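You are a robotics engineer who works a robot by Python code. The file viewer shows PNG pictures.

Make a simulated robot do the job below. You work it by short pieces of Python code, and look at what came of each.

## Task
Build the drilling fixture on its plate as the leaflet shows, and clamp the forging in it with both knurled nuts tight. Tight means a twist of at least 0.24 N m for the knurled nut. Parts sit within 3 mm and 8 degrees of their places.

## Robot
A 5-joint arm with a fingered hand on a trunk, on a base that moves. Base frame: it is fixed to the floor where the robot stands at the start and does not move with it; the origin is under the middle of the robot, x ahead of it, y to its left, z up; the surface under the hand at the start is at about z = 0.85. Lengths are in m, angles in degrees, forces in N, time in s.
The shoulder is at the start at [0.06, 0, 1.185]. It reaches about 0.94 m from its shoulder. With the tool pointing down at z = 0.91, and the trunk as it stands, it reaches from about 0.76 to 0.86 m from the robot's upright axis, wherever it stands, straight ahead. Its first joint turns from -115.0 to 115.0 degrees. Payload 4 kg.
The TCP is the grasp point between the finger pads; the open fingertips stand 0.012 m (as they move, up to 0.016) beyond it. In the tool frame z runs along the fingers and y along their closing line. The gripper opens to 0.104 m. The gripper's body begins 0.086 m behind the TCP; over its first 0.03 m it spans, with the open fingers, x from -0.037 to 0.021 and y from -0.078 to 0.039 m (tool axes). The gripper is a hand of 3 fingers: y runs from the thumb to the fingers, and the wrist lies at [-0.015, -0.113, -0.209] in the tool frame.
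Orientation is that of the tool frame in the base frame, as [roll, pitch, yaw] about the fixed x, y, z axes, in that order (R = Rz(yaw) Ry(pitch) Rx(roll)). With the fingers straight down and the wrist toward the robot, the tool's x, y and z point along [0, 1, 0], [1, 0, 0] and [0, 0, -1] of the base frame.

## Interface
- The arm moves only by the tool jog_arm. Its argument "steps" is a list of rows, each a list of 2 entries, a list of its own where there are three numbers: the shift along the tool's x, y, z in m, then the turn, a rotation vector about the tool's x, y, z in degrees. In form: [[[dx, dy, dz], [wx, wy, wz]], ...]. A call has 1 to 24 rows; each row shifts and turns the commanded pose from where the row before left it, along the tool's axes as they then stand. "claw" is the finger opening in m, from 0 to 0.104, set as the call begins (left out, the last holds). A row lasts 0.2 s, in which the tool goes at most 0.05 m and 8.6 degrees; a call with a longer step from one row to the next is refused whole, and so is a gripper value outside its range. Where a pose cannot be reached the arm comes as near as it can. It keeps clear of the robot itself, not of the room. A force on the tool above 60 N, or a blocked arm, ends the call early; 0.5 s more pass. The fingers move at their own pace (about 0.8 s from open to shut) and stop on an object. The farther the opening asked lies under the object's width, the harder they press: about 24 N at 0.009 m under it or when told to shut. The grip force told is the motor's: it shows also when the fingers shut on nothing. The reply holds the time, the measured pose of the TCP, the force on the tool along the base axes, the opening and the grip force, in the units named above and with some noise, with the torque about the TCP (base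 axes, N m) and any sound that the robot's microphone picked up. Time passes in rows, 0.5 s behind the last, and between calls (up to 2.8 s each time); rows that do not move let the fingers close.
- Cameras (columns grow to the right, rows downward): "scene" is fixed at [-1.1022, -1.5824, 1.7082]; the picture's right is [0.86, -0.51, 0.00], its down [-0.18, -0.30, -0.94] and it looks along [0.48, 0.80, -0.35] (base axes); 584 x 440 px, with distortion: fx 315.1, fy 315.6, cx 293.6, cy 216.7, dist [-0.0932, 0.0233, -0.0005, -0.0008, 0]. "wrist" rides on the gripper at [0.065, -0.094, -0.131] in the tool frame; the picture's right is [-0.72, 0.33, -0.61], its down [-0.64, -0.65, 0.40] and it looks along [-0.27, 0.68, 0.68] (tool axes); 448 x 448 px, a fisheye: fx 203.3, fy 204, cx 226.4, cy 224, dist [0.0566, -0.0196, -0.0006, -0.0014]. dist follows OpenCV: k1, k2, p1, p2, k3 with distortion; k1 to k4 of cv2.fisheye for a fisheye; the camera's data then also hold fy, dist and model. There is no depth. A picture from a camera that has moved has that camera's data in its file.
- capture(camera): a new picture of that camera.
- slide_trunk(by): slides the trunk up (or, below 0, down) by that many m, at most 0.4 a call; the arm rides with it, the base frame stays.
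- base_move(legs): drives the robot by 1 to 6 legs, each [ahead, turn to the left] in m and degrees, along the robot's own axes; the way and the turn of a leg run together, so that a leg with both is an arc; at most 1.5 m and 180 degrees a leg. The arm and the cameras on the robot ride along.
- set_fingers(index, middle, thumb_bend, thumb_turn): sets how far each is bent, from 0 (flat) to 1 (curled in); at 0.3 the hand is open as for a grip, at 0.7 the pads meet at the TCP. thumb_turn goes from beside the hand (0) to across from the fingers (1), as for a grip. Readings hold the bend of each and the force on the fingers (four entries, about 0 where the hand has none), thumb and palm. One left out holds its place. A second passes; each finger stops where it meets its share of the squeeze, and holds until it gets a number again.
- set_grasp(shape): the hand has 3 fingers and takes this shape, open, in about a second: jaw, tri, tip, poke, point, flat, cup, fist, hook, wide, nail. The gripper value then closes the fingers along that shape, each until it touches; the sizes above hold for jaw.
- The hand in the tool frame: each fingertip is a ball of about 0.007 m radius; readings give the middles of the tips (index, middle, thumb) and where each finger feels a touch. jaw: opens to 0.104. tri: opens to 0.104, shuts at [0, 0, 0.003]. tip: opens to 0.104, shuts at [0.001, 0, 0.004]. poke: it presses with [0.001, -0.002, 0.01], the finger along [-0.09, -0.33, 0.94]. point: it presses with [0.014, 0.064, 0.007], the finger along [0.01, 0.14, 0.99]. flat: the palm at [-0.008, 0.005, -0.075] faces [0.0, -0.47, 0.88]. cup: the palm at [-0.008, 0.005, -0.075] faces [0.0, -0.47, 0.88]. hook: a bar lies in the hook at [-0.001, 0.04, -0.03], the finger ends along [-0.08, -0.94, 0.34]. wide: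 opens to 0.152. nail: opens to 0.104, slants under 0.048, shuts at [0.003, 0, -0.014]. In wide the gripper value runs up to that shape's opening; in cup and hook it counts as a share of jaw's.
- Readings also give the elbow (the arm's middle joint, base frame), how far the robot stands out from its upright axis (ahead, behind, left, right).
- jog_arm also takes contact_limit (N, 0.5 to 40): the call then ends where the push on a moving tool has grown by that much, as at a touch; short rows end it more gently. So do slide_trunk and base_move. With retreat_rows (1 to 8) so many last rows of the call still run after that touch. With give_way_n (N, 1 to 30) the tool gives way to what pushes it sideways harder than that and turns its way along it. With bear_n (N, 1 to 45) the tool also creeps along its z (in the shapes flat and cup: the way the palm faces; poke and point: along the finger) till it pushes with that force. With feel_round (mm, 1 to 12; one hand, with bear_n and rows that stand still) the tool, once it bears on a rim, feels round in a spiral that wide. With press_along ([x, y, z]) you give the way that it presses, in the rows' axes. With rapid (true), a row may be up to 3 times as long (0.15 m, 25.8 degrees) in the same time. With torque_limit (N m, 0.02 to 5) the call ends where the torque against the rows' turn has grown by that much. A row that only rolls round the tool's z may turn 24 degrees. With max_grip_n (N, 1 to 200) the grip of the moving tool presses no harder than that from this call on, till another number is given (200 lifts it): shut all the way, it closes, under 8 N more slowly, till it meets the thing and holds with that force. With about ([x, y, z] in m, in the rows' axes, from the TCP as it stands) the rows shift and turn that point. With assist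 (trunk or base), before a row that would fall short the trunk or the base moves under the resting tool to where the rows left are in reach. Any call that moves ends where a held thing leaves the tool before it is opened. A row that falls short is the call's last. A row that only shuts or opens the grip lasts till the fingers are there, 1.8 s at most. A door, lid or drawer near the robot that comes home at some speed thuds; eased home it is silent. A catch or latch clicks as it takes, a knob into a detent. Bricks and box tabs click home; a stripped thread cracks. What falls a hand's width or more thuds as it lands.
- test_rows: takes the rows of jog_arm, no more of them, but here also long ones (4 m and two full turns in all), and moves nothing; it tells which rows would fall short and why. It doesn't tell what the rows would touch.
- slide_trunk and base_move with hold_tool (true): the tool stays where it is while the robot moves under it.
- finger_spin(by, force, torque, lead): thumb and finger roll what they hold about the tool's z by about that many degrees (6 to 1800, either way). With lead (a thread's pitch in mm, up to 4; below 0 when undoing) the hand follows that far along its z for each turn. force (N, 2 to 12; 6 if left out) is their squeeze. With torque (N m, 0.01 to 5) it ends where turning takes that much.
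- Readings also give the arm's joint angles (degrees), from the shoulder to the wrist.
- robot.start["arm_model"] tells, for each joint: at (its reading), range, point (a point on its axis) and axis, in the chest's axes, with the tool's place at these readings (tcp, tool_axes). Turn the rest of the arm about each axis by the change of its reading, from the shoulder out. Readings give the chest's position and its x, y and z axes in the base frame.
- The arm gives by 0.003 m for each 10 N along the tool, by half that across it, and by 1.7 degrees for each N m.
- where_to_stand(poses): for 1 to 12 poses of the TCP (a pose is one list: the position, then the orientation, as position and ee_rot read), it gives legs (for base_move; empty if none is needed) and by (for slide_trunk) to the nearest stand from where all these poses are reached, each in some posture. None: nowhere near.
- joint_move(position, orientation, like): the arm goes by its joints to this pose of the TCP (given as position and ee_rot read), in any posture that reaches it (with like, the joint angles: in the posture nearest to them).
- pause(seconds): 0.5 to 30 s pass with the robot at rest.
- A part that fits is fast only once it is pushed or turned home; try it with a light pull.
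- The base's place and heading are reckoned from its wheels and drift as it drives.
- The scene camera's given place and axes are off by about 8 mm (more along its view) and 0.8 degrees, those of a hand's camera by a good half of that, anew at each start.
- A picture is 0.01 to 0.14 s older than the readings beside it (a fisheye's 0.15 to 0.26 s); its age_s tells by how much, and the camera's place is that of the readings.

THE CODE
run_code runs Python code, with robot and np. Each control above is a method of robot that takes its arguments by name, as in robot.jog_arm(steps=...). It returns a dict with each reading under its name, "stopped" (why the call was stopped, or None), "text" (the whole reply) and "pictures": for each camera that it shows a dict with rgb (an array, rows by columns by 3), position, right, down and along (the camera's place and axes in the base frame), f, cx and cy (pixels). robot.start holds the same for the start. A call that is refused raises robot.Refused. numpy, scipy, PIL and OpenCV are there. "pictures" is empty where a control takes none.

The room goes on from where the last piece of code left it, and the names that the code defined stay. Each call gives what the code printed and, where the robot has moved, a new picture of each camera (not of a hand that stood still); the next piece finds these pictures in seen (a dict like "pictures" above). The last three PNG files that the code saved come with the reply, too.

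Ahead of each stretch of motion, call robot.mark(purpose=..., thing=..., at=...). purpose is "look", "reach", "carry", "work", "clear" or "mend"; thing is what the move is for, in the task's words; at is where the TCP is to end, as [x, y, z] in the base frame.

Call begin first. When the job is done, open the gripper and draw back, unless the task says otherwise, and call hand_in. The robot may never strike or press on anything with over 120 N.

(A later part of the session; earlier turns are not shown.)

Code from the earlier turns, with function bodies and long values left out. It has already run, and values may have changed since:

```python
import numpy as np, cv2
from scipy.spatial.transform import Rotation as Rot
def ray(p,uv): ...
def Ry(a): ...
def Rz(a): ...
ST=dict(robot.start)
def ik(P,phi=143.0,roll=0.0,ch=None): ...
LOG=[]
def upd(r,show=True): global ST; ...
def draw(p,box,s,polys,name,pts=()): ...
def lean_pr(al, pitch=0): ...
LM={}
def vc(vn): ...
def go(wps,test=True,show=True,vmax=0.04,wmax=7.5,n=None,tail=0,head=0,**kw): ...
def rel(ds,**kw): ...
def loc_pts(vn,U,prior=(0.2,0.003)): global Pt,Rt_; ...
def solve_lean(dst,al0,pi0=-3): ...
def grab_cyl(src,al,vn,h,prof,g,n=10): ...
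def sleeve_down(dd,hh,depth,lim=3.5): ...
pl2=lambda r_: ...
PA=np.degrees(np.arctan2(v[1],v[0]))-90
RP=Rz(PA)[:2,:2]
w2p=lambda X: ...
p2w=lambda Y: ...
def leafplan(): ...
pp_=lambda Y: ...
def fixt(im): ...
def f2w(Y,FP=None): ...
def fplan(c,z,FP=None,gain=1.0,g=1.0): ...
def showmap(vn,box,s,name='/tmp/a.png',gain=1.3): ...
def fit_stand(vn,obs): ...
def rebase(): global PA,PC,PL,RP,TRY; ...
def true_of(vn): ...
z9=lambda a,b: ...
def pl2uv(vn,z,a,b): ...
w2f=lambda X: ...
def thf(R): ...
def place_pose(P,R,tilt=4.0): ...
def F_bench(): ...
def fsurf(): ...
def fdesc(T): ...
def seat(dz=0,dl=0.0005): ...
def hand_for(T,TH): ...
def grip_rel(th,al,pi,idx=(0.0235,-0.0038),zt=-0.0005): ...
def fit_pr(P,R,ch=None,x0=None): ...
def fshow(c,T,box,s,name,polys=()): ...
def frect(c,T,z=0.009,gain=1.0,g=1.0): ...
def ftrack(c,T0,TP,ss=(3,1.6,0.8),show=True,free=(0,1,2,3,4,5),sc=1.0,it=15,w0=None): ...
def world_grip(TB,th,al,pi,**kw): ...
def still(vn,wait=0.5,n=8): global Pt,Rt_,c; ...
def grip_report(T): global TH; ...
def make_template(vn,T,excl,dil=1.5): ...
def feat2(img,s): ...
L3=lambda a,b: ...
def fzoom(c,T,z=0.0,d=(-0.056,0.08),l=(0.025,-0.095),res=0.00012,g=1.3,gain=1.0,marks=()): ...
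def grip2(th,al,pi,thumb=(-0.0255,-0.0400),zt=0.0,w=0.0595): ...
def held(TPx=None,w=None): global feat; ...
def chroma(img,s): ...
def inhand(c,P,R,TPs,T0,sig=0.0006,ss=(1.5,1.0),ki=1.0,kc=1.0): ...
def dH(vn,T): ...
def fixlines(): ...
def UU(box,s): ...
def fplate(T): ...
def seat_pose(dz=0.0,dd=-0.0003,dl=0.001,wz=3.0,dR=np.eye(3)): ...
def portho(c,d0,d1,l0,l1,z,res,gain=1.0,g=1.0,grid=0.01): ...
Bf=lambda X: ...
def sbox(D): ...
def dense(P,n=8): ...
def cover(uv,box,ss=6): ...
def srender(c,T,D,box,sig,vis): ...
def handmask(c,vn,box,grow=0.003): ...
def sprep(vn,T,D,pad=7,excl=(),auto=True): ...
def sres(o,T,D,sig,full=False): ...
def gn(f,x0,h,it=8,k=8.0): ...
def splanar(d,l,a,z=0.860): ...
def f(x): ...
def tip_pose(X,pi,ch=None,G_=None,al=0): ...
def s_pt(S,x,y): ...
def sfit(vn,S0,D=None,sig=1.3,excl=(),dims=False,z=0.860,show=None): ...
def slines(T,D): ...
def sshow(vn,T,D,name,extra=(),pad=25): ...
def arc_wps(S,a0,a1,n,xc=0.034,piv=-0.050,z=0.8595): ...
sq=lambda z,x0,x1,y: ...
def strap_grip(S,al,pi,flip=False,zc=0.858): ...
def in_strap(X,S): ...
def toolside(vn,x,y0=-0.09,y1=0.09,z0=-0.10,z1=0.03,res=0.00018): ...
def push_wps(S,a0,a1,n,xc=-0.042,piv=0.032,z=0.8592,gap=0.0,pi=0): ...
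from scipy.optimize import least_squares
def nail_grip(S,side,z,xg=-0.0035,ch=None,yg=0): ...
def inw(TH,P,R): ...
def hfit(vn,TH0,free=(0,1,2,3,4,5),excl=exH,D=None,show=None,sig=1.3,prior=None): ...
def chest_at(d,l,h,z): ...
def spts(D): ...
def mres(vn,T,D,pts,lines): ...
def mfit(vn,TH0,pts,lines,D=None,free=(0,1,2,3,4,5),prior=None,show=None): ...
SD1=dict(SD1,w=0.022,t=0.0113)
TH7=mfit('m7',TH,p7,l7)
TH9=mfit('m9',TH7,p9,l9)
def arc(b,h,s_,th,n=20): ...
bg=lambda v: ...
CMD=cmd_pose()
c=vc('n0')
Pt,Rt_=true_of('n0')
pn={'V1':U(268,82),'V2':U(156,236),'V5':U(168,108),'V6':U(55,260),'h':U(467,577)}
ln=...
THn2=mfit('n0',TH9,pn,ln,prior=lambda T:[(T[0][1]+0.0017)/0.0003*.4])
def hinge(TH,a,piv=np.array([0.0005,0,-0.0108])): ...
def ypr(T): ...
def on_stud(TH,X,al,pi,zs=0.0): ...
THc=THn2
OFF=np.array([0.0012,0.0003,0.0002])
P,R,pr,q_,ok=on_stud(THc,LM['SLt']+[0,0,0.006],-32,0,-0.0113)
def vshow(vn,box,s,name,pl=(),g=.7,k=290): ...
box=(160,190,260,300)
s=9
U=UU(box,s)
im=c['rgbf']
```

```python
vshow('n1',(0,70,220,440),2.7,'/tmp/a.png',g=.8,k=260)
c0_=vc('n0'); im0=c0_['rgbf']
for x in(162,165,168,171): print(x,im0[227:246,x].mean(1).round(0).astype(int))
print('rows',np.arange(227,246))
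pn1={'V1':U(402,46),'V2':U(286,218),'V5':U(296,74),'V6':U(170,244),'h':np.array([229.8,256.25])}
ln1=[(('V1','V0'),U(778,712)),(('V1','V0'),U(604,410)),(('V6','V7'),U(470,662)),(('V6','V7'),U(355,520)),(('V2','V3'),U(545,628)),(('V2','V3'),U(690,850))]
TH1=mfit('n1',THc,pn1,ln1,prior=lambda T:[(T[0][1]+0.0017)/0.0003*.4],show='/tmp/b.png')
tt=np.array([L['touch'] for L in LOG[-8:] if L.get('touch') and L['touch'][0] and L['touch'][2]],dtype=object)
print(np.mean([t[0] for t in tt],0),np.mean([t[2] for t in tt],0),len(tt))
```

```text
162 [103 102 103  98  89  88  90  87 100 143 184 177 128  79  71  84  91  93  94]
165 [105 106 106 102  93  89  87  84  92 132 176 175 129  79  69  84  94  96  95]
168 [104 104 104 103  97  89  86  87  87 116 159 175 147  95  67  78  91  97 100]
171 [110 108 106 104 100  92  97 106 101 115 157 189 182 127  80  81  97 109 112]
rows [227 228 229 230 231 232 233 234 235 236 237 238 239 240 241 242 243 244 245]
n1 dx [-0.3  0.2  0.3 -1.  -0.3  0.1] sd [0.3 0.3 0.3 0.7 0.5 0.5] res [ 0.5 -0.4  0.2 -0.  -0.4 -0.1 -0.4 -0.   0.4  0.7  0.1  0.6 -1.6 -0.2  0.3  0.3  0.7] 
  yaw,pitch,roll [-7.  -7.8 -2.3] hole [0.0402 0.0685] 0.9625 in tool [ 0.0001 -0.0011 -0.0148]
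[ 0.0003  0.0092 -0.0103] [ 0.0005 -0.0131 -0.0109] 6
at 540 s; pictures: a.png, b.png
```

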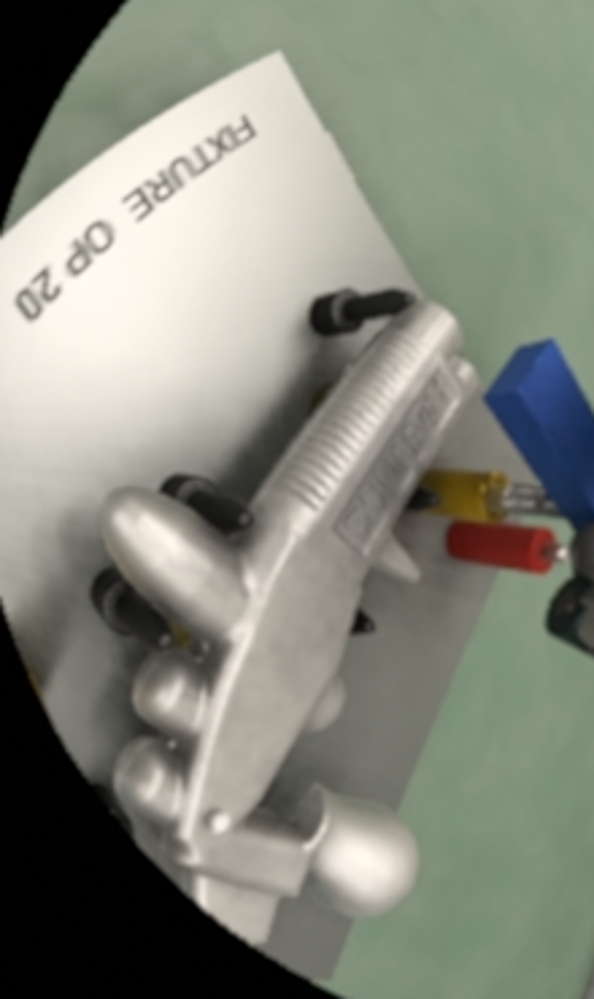

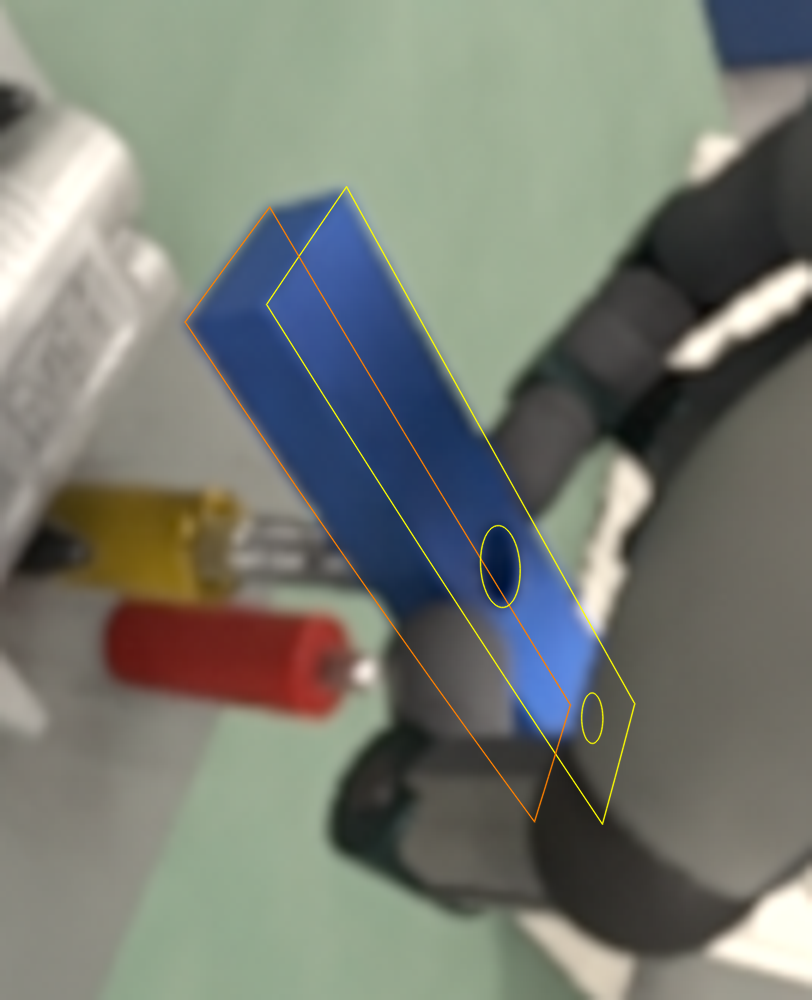

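```python
Ua=UU((0,70,220,440),2.7)
loc_pts('n1',{'cBL':Ua(281,51),'cTR':Ua(330,980),'HLt':U(372,755),'HLp':U(432,765),'P1t':Ua(415,298),'slLt':U(212,576),'HL':U(95,718)})
c=vc('n1')
def hole_from(vn,uv,TH,y):
    c=vc(vn); P,R=true_of(vn); o=R.T@(c['position']-P); d=R.T@ray(c,uv)[0]; return o+d*(y-o[1])/d[1],TH[1]
def lat_off(vn,X,uv):
    """shift of the upright axis through X, across the line of sight, that puts it on pixel uv"""
    c=vc(vn); d=ray(c,uv)[0]; n=np.cross([0,0,1.],d); n/=np.linalg.norm(n); return n*np.dot(c['position']-X,n)
for vn,uv in(('n1',(193,254.3)),('n1',(196,254.65)),('n1',(190,254.05)),('n0',(162,236.4)),('n0',(165,236.55)),('n0',(168,236.9))):
    print(vn,(RP.T@lat_off(vn,LM['SLt'],uv)[:2]*1e3).round(2))
TH1b=hole_from('n1',(229.8,256.25),TH1,-0.0019); T=inw(TH1b,Pt,Rt_); hb=T[0]+T[1]@[0,0,-0.0113]
St=LM['SLt']+lat_off('n1',LM['SLt'],(194.5,254.5))
print(TH1b[0],'top',w2p(T[0][:2]),'bottom',w2p(hb[:2]),hb[2],'stud',w2p(St[:2]),ypr(T))
```

```text
[1.02 1.17 0.12 0.98 0.1  0.82 0.39] [ 0.08 -0.1   0.19] [ 0.5  0.6 -0.3] true [ 0.3701 -0.2187  0.9496] OFF [ 1.8 -0.3 -0.6]
n1 [-0.35  0.54]
n1 [-0.3   0.46]
n1 [-0.34  0.54]
n0 [-0.11  0.13]
n0 [-0.23  0.3 ]
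n0 [-0.24  0.31]
[ 0.0013 -0.0019 -0.0162] top [0.0387 0.0686] bottom [0.0402 0.068 ] 0.9514788593988333 stud [0.0413 0.0694] [-6.8142 -7.901  -2.166 ]
at 540 s; pictures: none, as the robot has not moved
```

```python
dxy=RP@np.array([0.0007,0.0011])
r=rel([[dxy[0]/2,dxy[1]/2,-0.002]]*2+[[0,0,-0.0011]]*11,contact_limit=2.5)
p=still('n2',0.5)
print(ST['fingertips'],ST.get('touch'))
vshow('n2',box,s,'/tmp/a.png',fixlines()+slines(inw(TH1b,Pt,Rt_),SD1)); vshow('n2',box,s,'/tmp/b.png')
```

```text
clock: 542.1 | position: [0.3709, -0.2183, 0.9456] | ft_force: [-0.3, 0.3, 0.0] | torque: [0.0, 0.0, -0.01] | grip_width: 0.0144 | finger_force: 11.3 | bend: [0.73, 1.0, 0.5, 1.0] | finger forces: [12.1, 0.0, 0.0, 0.0, 12.1, 0.0] | fingertips: [[0.0024, 0.0144, -0.0129], [-0.0091, -0.0018, -0.0585], [0.0012, -0.0182, -0.0137]] | touch: [[-0.0005, 0.0093, -0.0093], -, [-0.0003, -0.0129, -0.0113]] | stopped in row 6: the force on the tool changed by as much as was asked; the commanded pose now lies on the row's line, as far along as the tool got | rot [179.9, 32.1, 159.2] | cmd [ 0.369  -0.2174  0.9452]
n2 [ 0.3707 -0.2166  0.9465] cmd [ 0.369  -0.2174  0.9452] F [0.12, -0.2, -0.25] tq [0.03, 0.0, 0.01]
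[[0.0024, 0.0144, -0.0129], [-0.0091, -0.0018, -0.0585], [0.0012, -0.0182, -0.0137]] [[-0.0003, 0.0087, -0.0091], None, [-0.0003, -0.0133, -0.0113]]
at 543 s; pictures: scene, wrist, a.png, b.png
```

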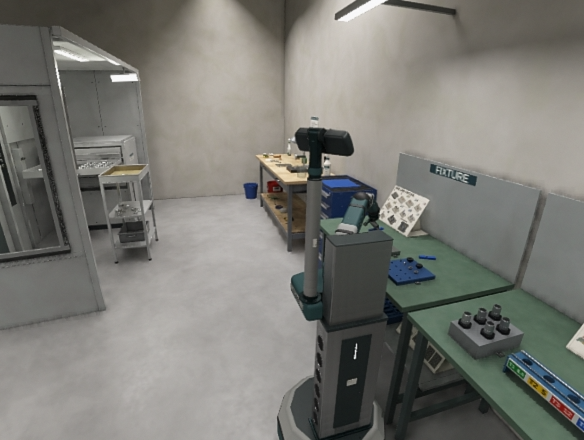

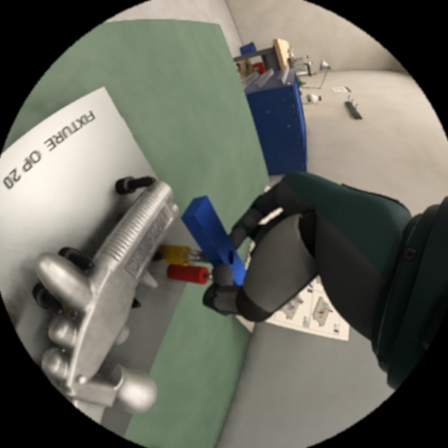

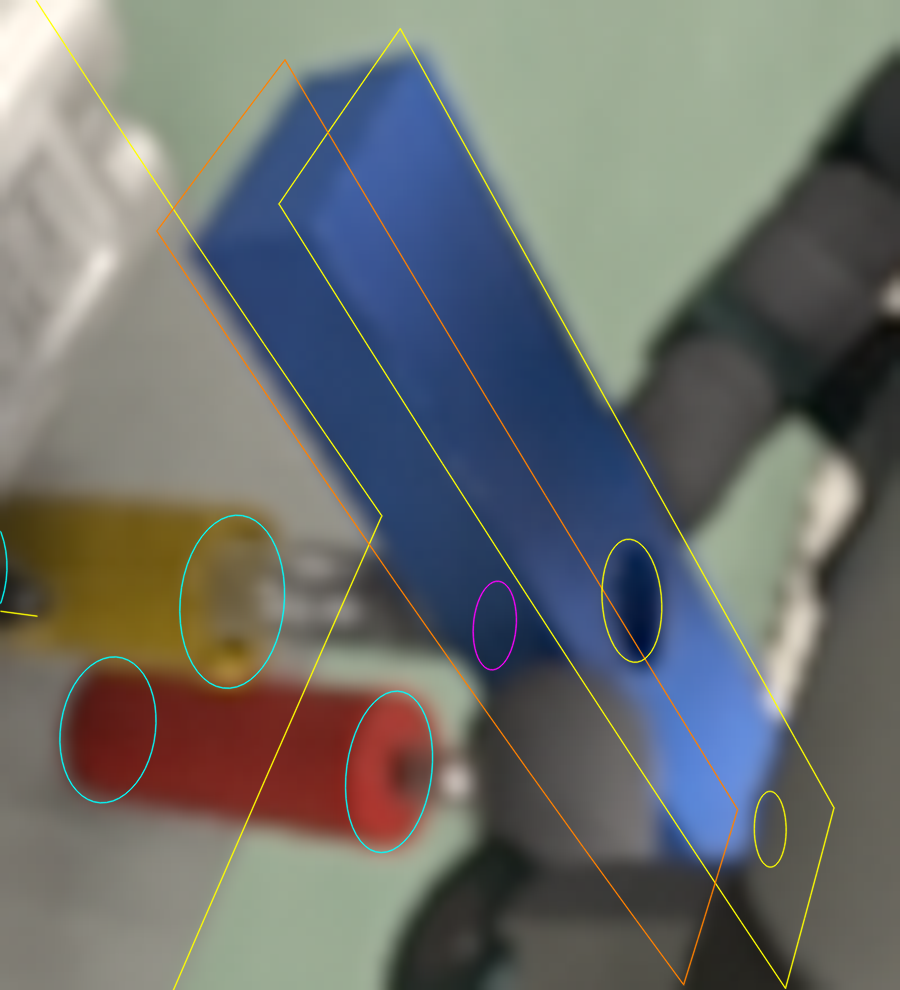

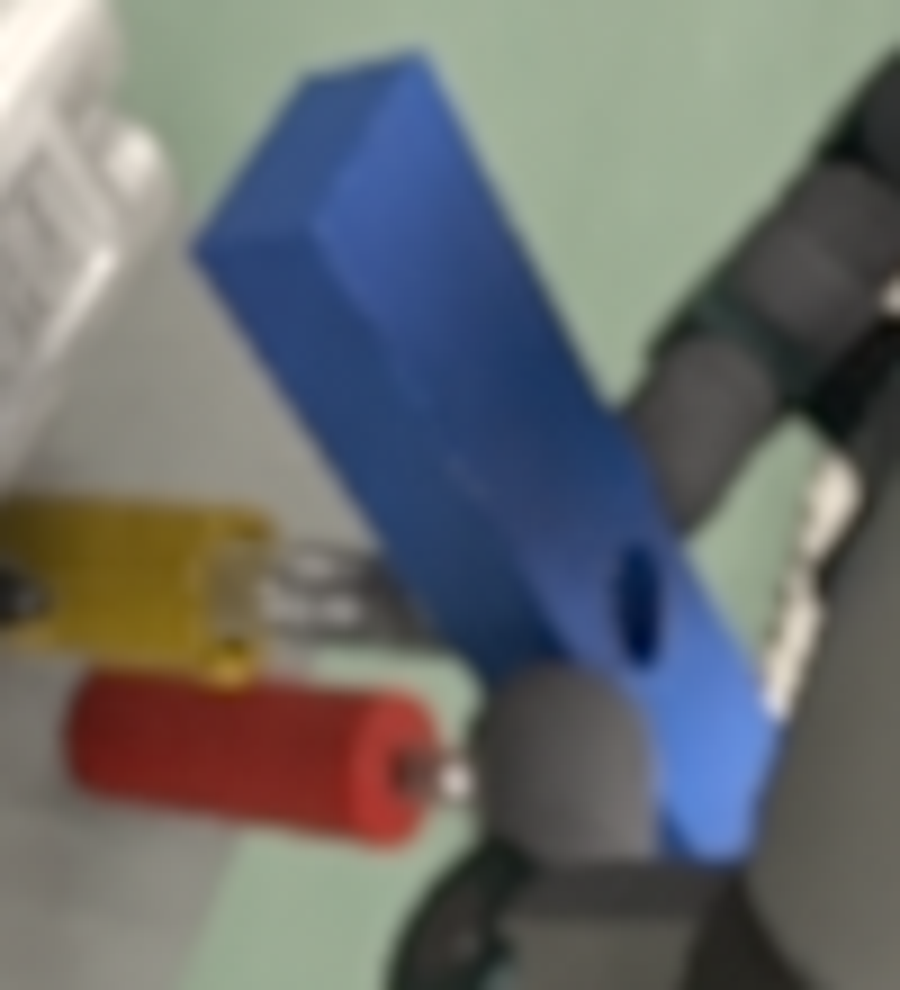

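```python
im=c['rgbf']
for x in(192,195,198): print(x,im[246:265,x].mean(1).round(0).astype(int))
print('rows',np.arange(246,265))
print((im[247:268,226:236,2]).round(0).astype(int))
vshow('n2',(0,70,220,440),2.7,'/tmp/a.png',g=.8,k=260)
pn2={'V1':U(422,46),'V2':U(312,226),'V5':U(303,76),'V6':U(189,251),'h':U(638,607)}
ln2=[(('V1','V0'),U(774,722)),(('V1','V0'),U(608,410)),(('V6','V7'),U(470,662)),(('V6','V7'),U(368,525)),(('V2','V3'),U(553,628)),(('V2','V3'),U(690,850))]
TH2=mfit('n2',TH1,pn2,ln2,prior=lambda T:[(T[0][1]+0.0017)/0.0003*.4],show='/tmp/b.png')
```

```text
192 [94 93 91 84 75 74 74 67 59 63 77 87 80 64 60 69 80 83 78]
195 [95 95 94 87 73 73 85 82 63 53 60 72 69 56 49 61 82 96 96]
198 [ 83  92  95  91  77  60  54  53  45  44  63  82  79  58  44  56  83 102 105]
rows [246 247 248 249 250 251 252 253 254 255 256 257 258 259 260 261 262 263 264]
[[ 66  66  68  69  70  69  64  54  43  34]
 [ 67  68  69  69  70  70  68  61  49  38]
 [ 68  69  69  68  67  68  69  67  59  52]
 [ 69  69  66  61  58  59  65  70  69  69]
 [ 70  68  62  52  46  49  59  69  74  79]
 [ 72  69  60  46  39  42  52  67  77  81]
 [ 74  68  57  42  36  38  46  64  80  84]
 [ 76  66  51  38  34  35  42  62  83  89]
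 [ 79  66  49  36  32  32  39  62  85  95]
 [ 82  69  51  36  30  30  39  63  88 100]
 [ 84  71  51  35  29  29  38  64  92 106]
 [ 87  73  53  34  28  28  38  67  97 112]
 [ 89  77  58  36  26  26  38  71 102 118]
 [ 91  81  64  40  26  26  40  74 108 124]
 [ 93  87  71  46  28  28  46  81 114 128]
 [ 90  88  77  58  40  38  58  91 121 133]
 [ 81  84  82  73  61  58  78 106 127 136]
 [ 68  76  84  90  88  90 104 122 134 139]
 [ 56  66  81  97 108 116 126 135 140 141]
 [ 48  57  72  91 109 121 131 139 143 144]
 [ 46  51  61  77  97 114 127 138 143 146]]
n2 dx [ 0.3 -0.2  0.3 -1.8  2.1  0.8] sd [0.3 0.3 0.3 0.6 0.4 0.5] res [ 0.1 -0.   0.4 -0.1 -0.1 -0.2 -0.4 -0.1  0.2  0.4  0.2  0.4 -1.4 -0.4  0.3  0.3  0.5] 
  yaw,pitch,roll [-6.5 -5.7 -4.3] hole [0.0408 0.0711] 0.9595 in tool [-0.0003 -0.0013 -0.0151]
at 543 s; pictures: a.png, b.png
```

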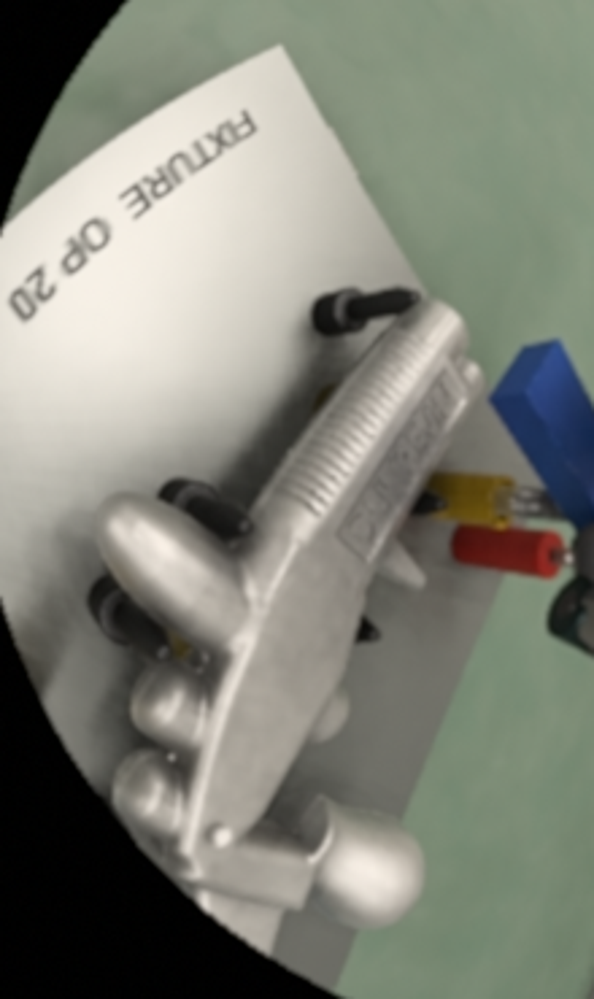

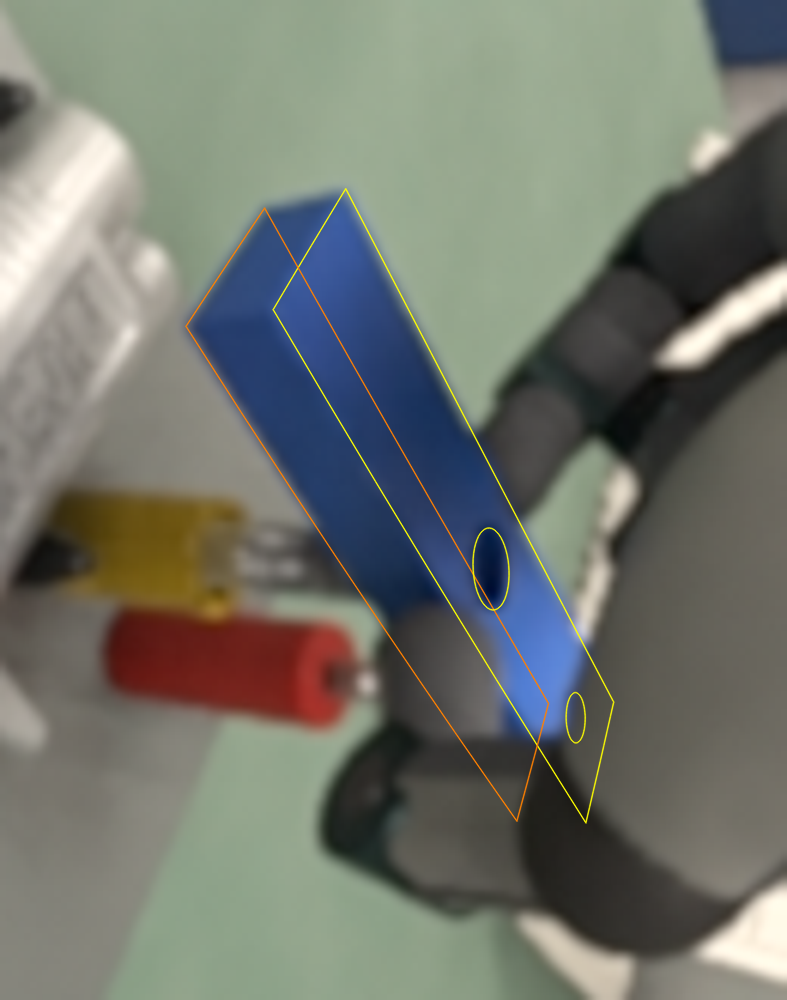

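```python
loc_pts('n2',{'cBL':Ua(282,44),'cTR':Ua(338,989),'HLt':U(393,769),'HLp':U(455,779),'P1t':Ua(419,297),'slLt':U(235,598),'HL':U(112,735)})
c=vc('n2')
for y in(-0.0019,-0.0012):
    TH2b=hole_from('n2',(230.4,256.75),TH2,y); T=inw(TH2b,Pt,Rt_); hb=T[0]+T[1]@[0,0,-0.0113]
    St=LM['SLt']+lat_off('n2',LM['SLt'],(196,255.25))
    d=ray(c,(196,255.25))[0]; d[2]=0; d/=np.linalg.norm(d); n=np.cross([0,0,1.],d)
    print(TH2b[0],'top',w2p(T[0][:2]),'bottom',w2p(hb[:2]),hb[2],'stud',w2p(St[:2]),ypr(T),'stud-hole along',round((St-hb)@d*1e3,2),'left',round((St-hb)@n*1e3,2),RP.T@d[:2])
```

```text
[1.66 2.33 0.13 1.12 0.29 0.3  0.87] [ 0.08 -0.12  0.17] [ 1.4 -0.1 -1.4] true [ 0.372  -0.2167  0.9452] OFF [ 3.   0.7 -0.1]
[ 0.0006 -0.0019 -0.0162] top [0.0406 0.0709] bottom [0.0417 0.07  ] 0.947321897739977 stud [0.0409 0.07  ] [-6.3189 -5.7328 -4.185 ] stud-hole along -0.6 left 0.44 [0.846  0.5331]
[ 0.0002 -0.0012 -0.0154] top [0.0416 0.0715] bottom [0.0426 0.0706] 0.946822998097457 stud [0.0409 0.07  ] [-6.3189 -5.7328 -4.185 ] stud-hole along -1.7 left 0.43 [0.846  0.5331]
at 543 s; pictures: none, as the robot has not moved
```

```python
dxy=RP@np.array([-0.0016,-0.0003])
r=rel([[dxy[0]/4,dxy[1]/4,-0.00005]]*4+[[0,0,0]]*3)
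p=still('n3',0)
print(ST['fingertips'],ST.get('touch'))
im=c['rgbf']
for x in(192,195,198): print(x,im[246:265,x].mean(1).round(0).astype(int))
print((im[247:268,226:236,2]).round(0).astype(int))
vshow('n3',box,s,'/tmp/a.png',slines(inw(TH2,Pt,Rt_),SD1))
```

```text
clock: 544.1 | position: [0.3669, -0.2188, 0.9447] | ft_force: [0.3, -0.5, -2.2] | mean force: [0.22, -0.16, -1.77] | torque: [0.02, -0.05, -0.02] | grip_width: 0.0144 | finger_force: 10.6 | bend: [0.73, 1.0, 0.5, 1.0] | finger forces: [11.7, 0.0, 0.1, 0.0, 11.6, 0.1] | fingertips: [[0.0024, 0.0144, -0.0129], [-0.0091, -0.0018, -0.0585], [0.0012, -0.0182, -0.0137]] | touch: [[0.0003, 0.0092, -0.0089], -, [-0.0002, -0.0131, -0.0105]] | rot [180.0, 32.0, 159.2] | cmd [ 0.3674 -0.2173  0.945 ]
n3 [ 0.3685 -0.2176  0.9445] cmd [ 0.3674 -0.2173  0.945 ] F [0.22, -0.16, -1.77] tq [0.02, -0.05, -0.02]
[[0.0024, 0.0144, -0.0129], [-0.0091, -0.0018, -0.0585], [0.0012, -0.0182, -0.0137]] [[0.0003, 0.0092, -0.0089], None, [-0.0002, -0.0131, -0.0105]]
192 [96 88 80 75 66 62 64 60 54 61 82 97 90 69 55 55 65 76 81]
195 [100 100  99  97  87  73  74  76  63  57  78 101  97  71  52  57  74  86  88]
198 [ 64  78  92  99  93  69  55  53  43  39  56  74  76  61  46  56  84 106 114]
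[[ 68  67  66  66  65  63  57  49  40  36]
 [ 69  68  67  67  68  67  64  56  45  36]
 [ 72  69  66  65  67  69  68  63  53  47]
 [ 72  68  61  57  59  65  70  70  64  65]
 [ 73  64  54  47  48  57  67  74  72  76]
 [ 74  62  49  40  40  48  61  72  77  78]
 [ 75  62  45  38  38  42  54  69  79  80]
 [ 74  60  44  37  36  39  49  68  82  86]
 [ 75  60  42  36  34  36  46  68  89  94]
 [ 76  61  42  33  32  33  44  71  96 102]
 [ 76  60  40  31  30  31  43  74 102 110]
 [ 76  59  39  30  28  29  44  78 108 118]
 [ 77  60  39  28  27  28  45  81 113 125]
 [ 76  61  40  28  25  30  48  86 119 132]
 [ 76  65  48  32  28  35  60  96 126 138]
 [ 76  71  59  44  37  50  78 111 134 143]
 [ 73  75  71  64  62  74 101 126 141 146]
 [ 65  72  78  83  90 102 122 138 147 149]
 [ 56  66  77  93 109 122 136 147 151 150]
 [ 52  59  71  89 109 125 138 149 153 153]
 [ 51  56  65  81 100 118 134 147 153 155]]
at 544 s; pictures: scene, wrist, a.png
```

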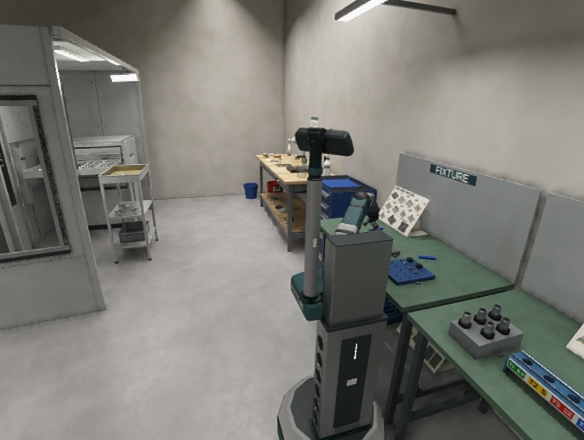

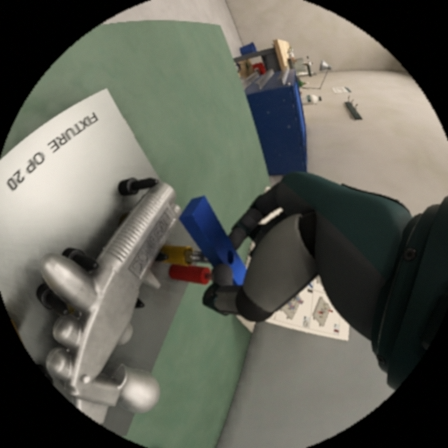

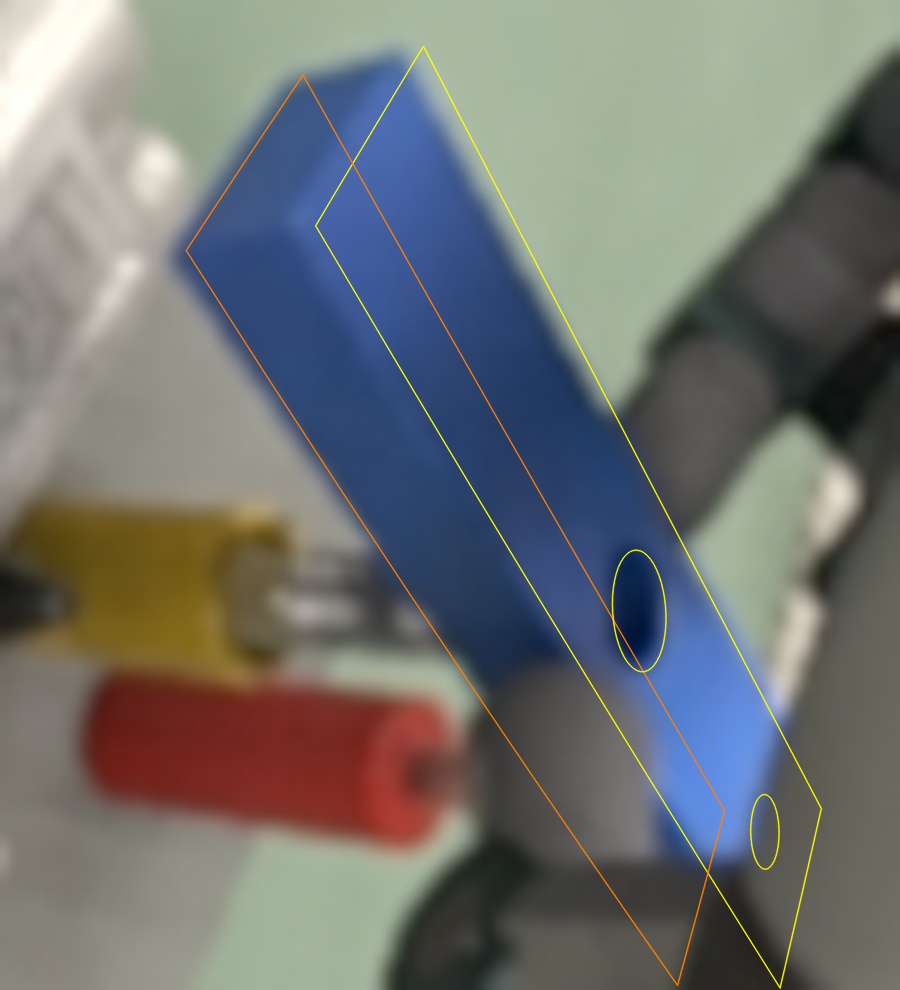

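```python
r=rel([[0,0,-0.0011]]*4+[[0,0,-0.0016]]*5+[[0,0,0]]*3,contact_limit=3)
if r['stopped']: upd(robot.pause(seconds=0.5),False)
p=still('n4',0)
print(ST['fingertips'],ST.get('touch'))
vshow('n4',box,s,'/tmp/a.png',fixlines()+slines(inw(TH1,Pt,Rt_),SD1)); vshow('n4',box,s,'/tmp/b.png')
```

```text
clock: 546.7 | position: [0.3662, -0.2188, 0.9326] | ft_force: [-0.3, -1.3, -0.1] | mean force: [0.44, -2.1, -1.08] | torque: [0.03, -0.04, -0.02] | grip_width: 0.0146 | finger_force: 10.7 | bend: [0.73, 1.0, 0.5, 1.0] | finger forces: [11.3, 0.0, 0.0, 0.1, 12.9, 0.1] | fingertips: [[0.0024, 0.0144, -0.0129], [-0.0091, -0.0018, -0.0585], [0.0012, -0.0182, -0.0137]] | touch: [[-0.0002, 0.0086, -0.0091], -, [0.0002, -0.0127, -0.0101]] | rot [180.0, 32.0, 159.2] | cmd [ 0.3674 -0.2173  0.9326]
n4 [ 0.3691 -0.2187  0.933 ] cmd [ 0.3674 -0.2173  0.9326] F [0.44, -2.1, -1.08] tq [0.03, -0.04, -0.02]
[[0.0024, 0.0144, -0.0129], [-0.0091, -0.0018, -0.0585], [0.0012, -0.0182, -0.0137]] [[-0.0002, 0.0086, -0.0091], None, [0.0002, -0.0127, -0.0101]]
at 547 s; pictures: scene, wrist, a.png, b.png
```

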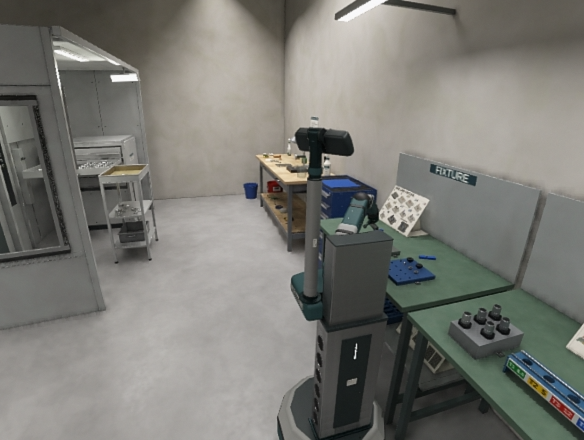

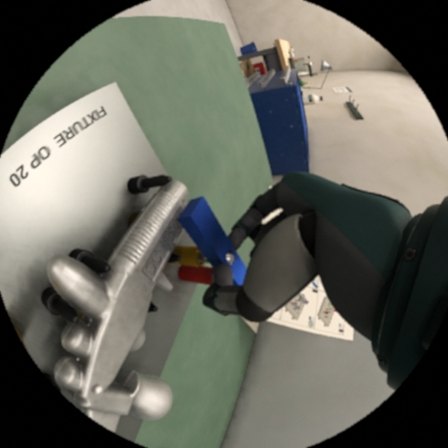

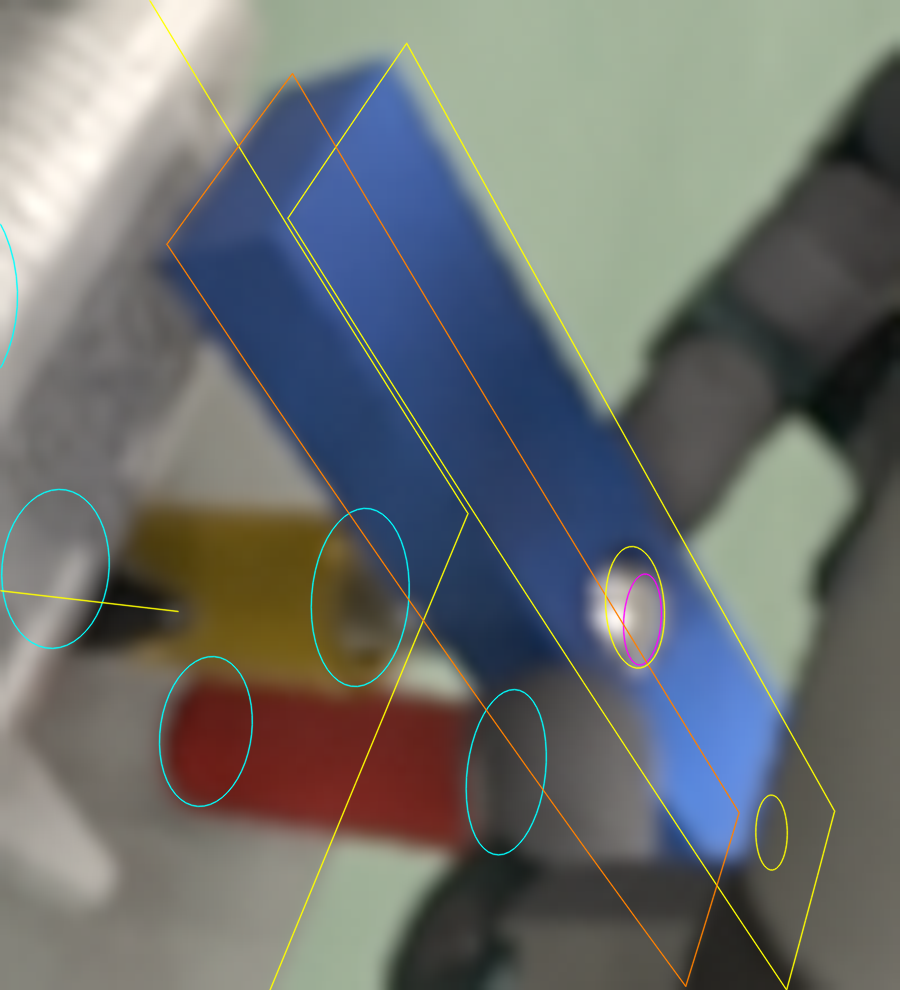

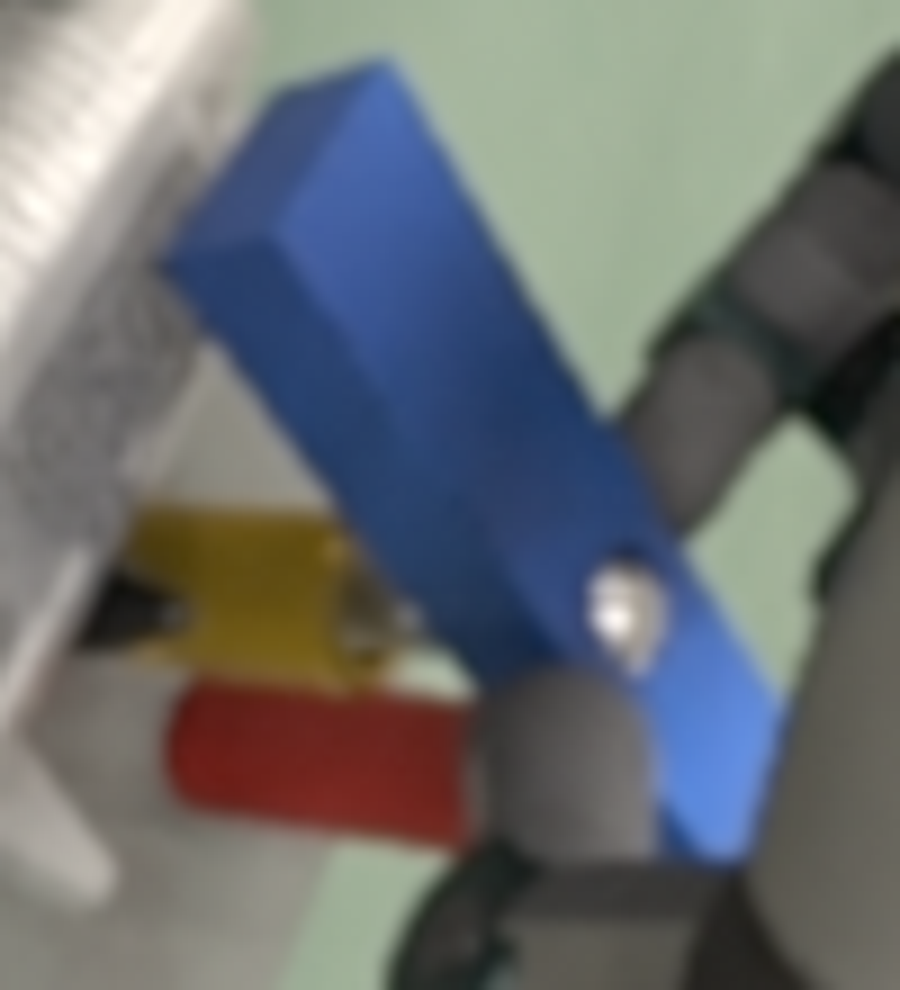

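```python
pn4={'V1':U(388,57),'V2':U(272,238),'V5':U(280,96),'V6':U(158,266),'h':U(631,608)}
ln4=[(('V1','V0'),U(782,700)),(('V1','V0'),U(600,420)),(('V6','V7'),U(470,675)),(('V6','V7'),U(340,515)),(('V2','V3'),U(535,622)),(('V2','V3'),U(698,850))]
TH4=mfit('n4',TH1,pn4,ln4,prior=lambda T:[(T[0][1]+0.0017)/0.0003*.4],show='/tmp/b.png')
PIV=np.array([0.0,0,-0.0095]); TS=0.0113
def mid_of(TH): return TH[0]+TH[1]@[0,0,-TS/2]
def strap_wp(TH,xy,zb,al,pi,tilt):
    """commanded TCP for the hole's middle over xy, its lower mouth at zb, the strap hinged in the pinch to that tilt"""
    R=ik(np.r_[xy,zb],*lean_pr(al,pi))[1]
    a=least_squares(lambda a:ypr((0,R@hinge(TH,a[0],PIV)[1]))[1]-tilt,[0.]).x[0]; T_=hinge(TH,a,PIV)
    P,R,pr,q_,ok=tip_pose(np.r_[xy,zb+TS/2],pi,G_=mid_of(T_),al=al)
    return np.r_[P,pr],ypr(inw(T_,P,R)),T_
M0=CMD[0]+OFF+CMD[1]@mid_of(TH4); print(M0,w2p(M0[:2]),ypr(inw(TH4,*CMD)))
XY=M0[:2]+[0.0001,-0.0005]
for zb,al,pi,tl in((0.9335,-32,0,-9),(0.932,-35.5,0.5,-9),(0.930,-39,1,-9),(0.928,-42.5,1.5,-9),(0.924,-42.5,1.5,-6),(0.918,-42.5,1.5,0)):
    w_,e,T_=strap_wp(TH4,XY,zb,al,pi,tl); print(w_.round(4),e.round(1))
```

```text
n4 dx [ 0.7 -0.1 -0.1 -0.5 -1.5  0.7] sd [0.3 0.3 0.3 0.7 0.5 0.5] res [ 0.1  0.1  0.1 -0.1 -0.3 -0.5 -0.3  0.   0.7  0.5 -0.3  0.7 -1.2 -0.3  0.3  0.2  0.6] 
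  yaw,pitch,roll [-6.1 -9.3 -3. ] hole [0.0403 0.0687] 0.9455 in tool [-0.0005 -0.0012 -0.0145]
[ 0.3621 -0.2161  0.9398] [0.0402 0.0699] [-6.216  -9.0711 -2.8744]
[  0.3687  -0.2175   0.9322 132.6274 -46.0739] [-6.3 -9.  -2.8]
[  0.3692  -0.2174   0.931  130.9467 -50.2464] [-3.3 -9.  -3.4]
[  0.3696  -0.2172   0.9293 129.1251 -54.2045] [-0.5 -9.  -3.9]
[  0.3701  -0.2171   0.9277 127.18   -57.9584] [ 1.9 -9.  -4.4]
[  0.3701  -0.2171   0.9236 127.18   -57.9584] [ 1.9 -6.  -4.3]
[  0.3702  -0.2171   0.9175 127.18   -57.9584] [ 1.7  0.  -4.3]
at 547 s; pictures: b.png
```

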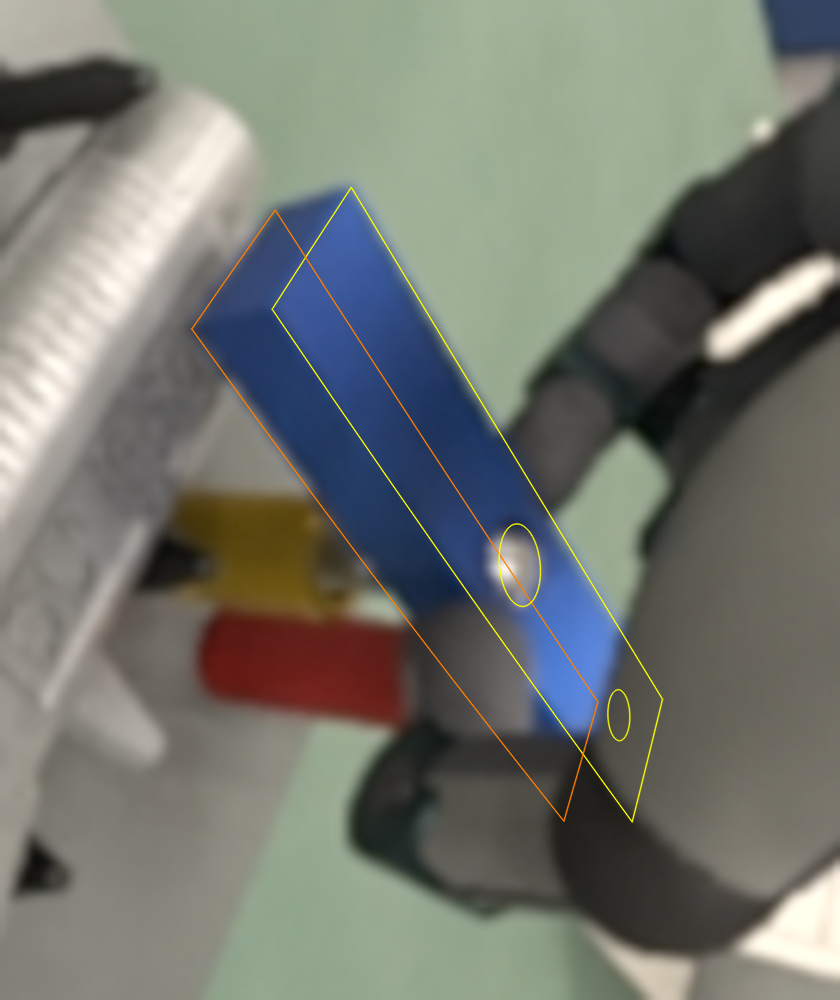

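```python
W=[strap_wp(TH4,XY,zb,al,0,-9) for zb,al in((0.932,-35.5),(0.930,-39),(0.928,-42.5))]
print([w_[1].round(1) for w_ in W])
r=go([w_[0] for w_ in W],vmax=0.003,wmax=1.6,contact_limit=6,tail=3)
if r['stopped']: upd(robot.pause(seconds=0.5),False)
p=still('n5',0)
print(ST['fingertips'],ST.get('touch'))
vshow('n5',box,s,'/tmp/a.png',fixlines()+slines(inw(W[-1][2],Pt,Rt_),SD1)); vshow('n5',box,s,'/tmp/b.png')
```

```text
[array([-3.6, -9. , -2.8]), array([-1.2, -9. , -2.8]), array([ 0.9, -9. , -2.8])]
clock: 549.1 | position: [0.3682, -0.2178, 0.9282] | ft_force: [-0.2, -1.8, 0.4] | mean force: [-0.04, -2.68, 1.33] | torque: [0.04, 0.02, 0.01] | grip_width: 0.0145 | finger_force: 10.5 | bend: [0.73, 1.0, 0.5, 1.0] | finger forces: [11.3, 0.0, 0.1, 0.1, 14.0, 0.0] | fingertips: [[0.0024, 0.0144, -0.0129], [-0.0091, -0.0018, -0.0585], [0.0012, -0.0182, -0.0137]] | touch: [[0.0003, 0.0085, -0.0091], -, [-0.0002, -0.0135, -0.0112]] | rot [179.7, 42.6, 166.2] | cmd [ 0.3689 -0.2173  0.9275]
n5 [ 0.3687 -0.218   0.9291] cmd [ 0.3689 -0.2173  0.9275] F [-0.04, -2.68, 1.33] tq [0.04, 0.02, 0.01]
[[0.0024, 0.0144, -0.0129], [-0.0091, -0.0018, -0.0585], [0.0012, -0.0182, -0.0137]] [[0.0003, 0.0085, -0.0091], None, [-0.0002, -0.0135, -0.0112]]
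at 549 s; pictures: scene, wrist, a.png, b.png
```

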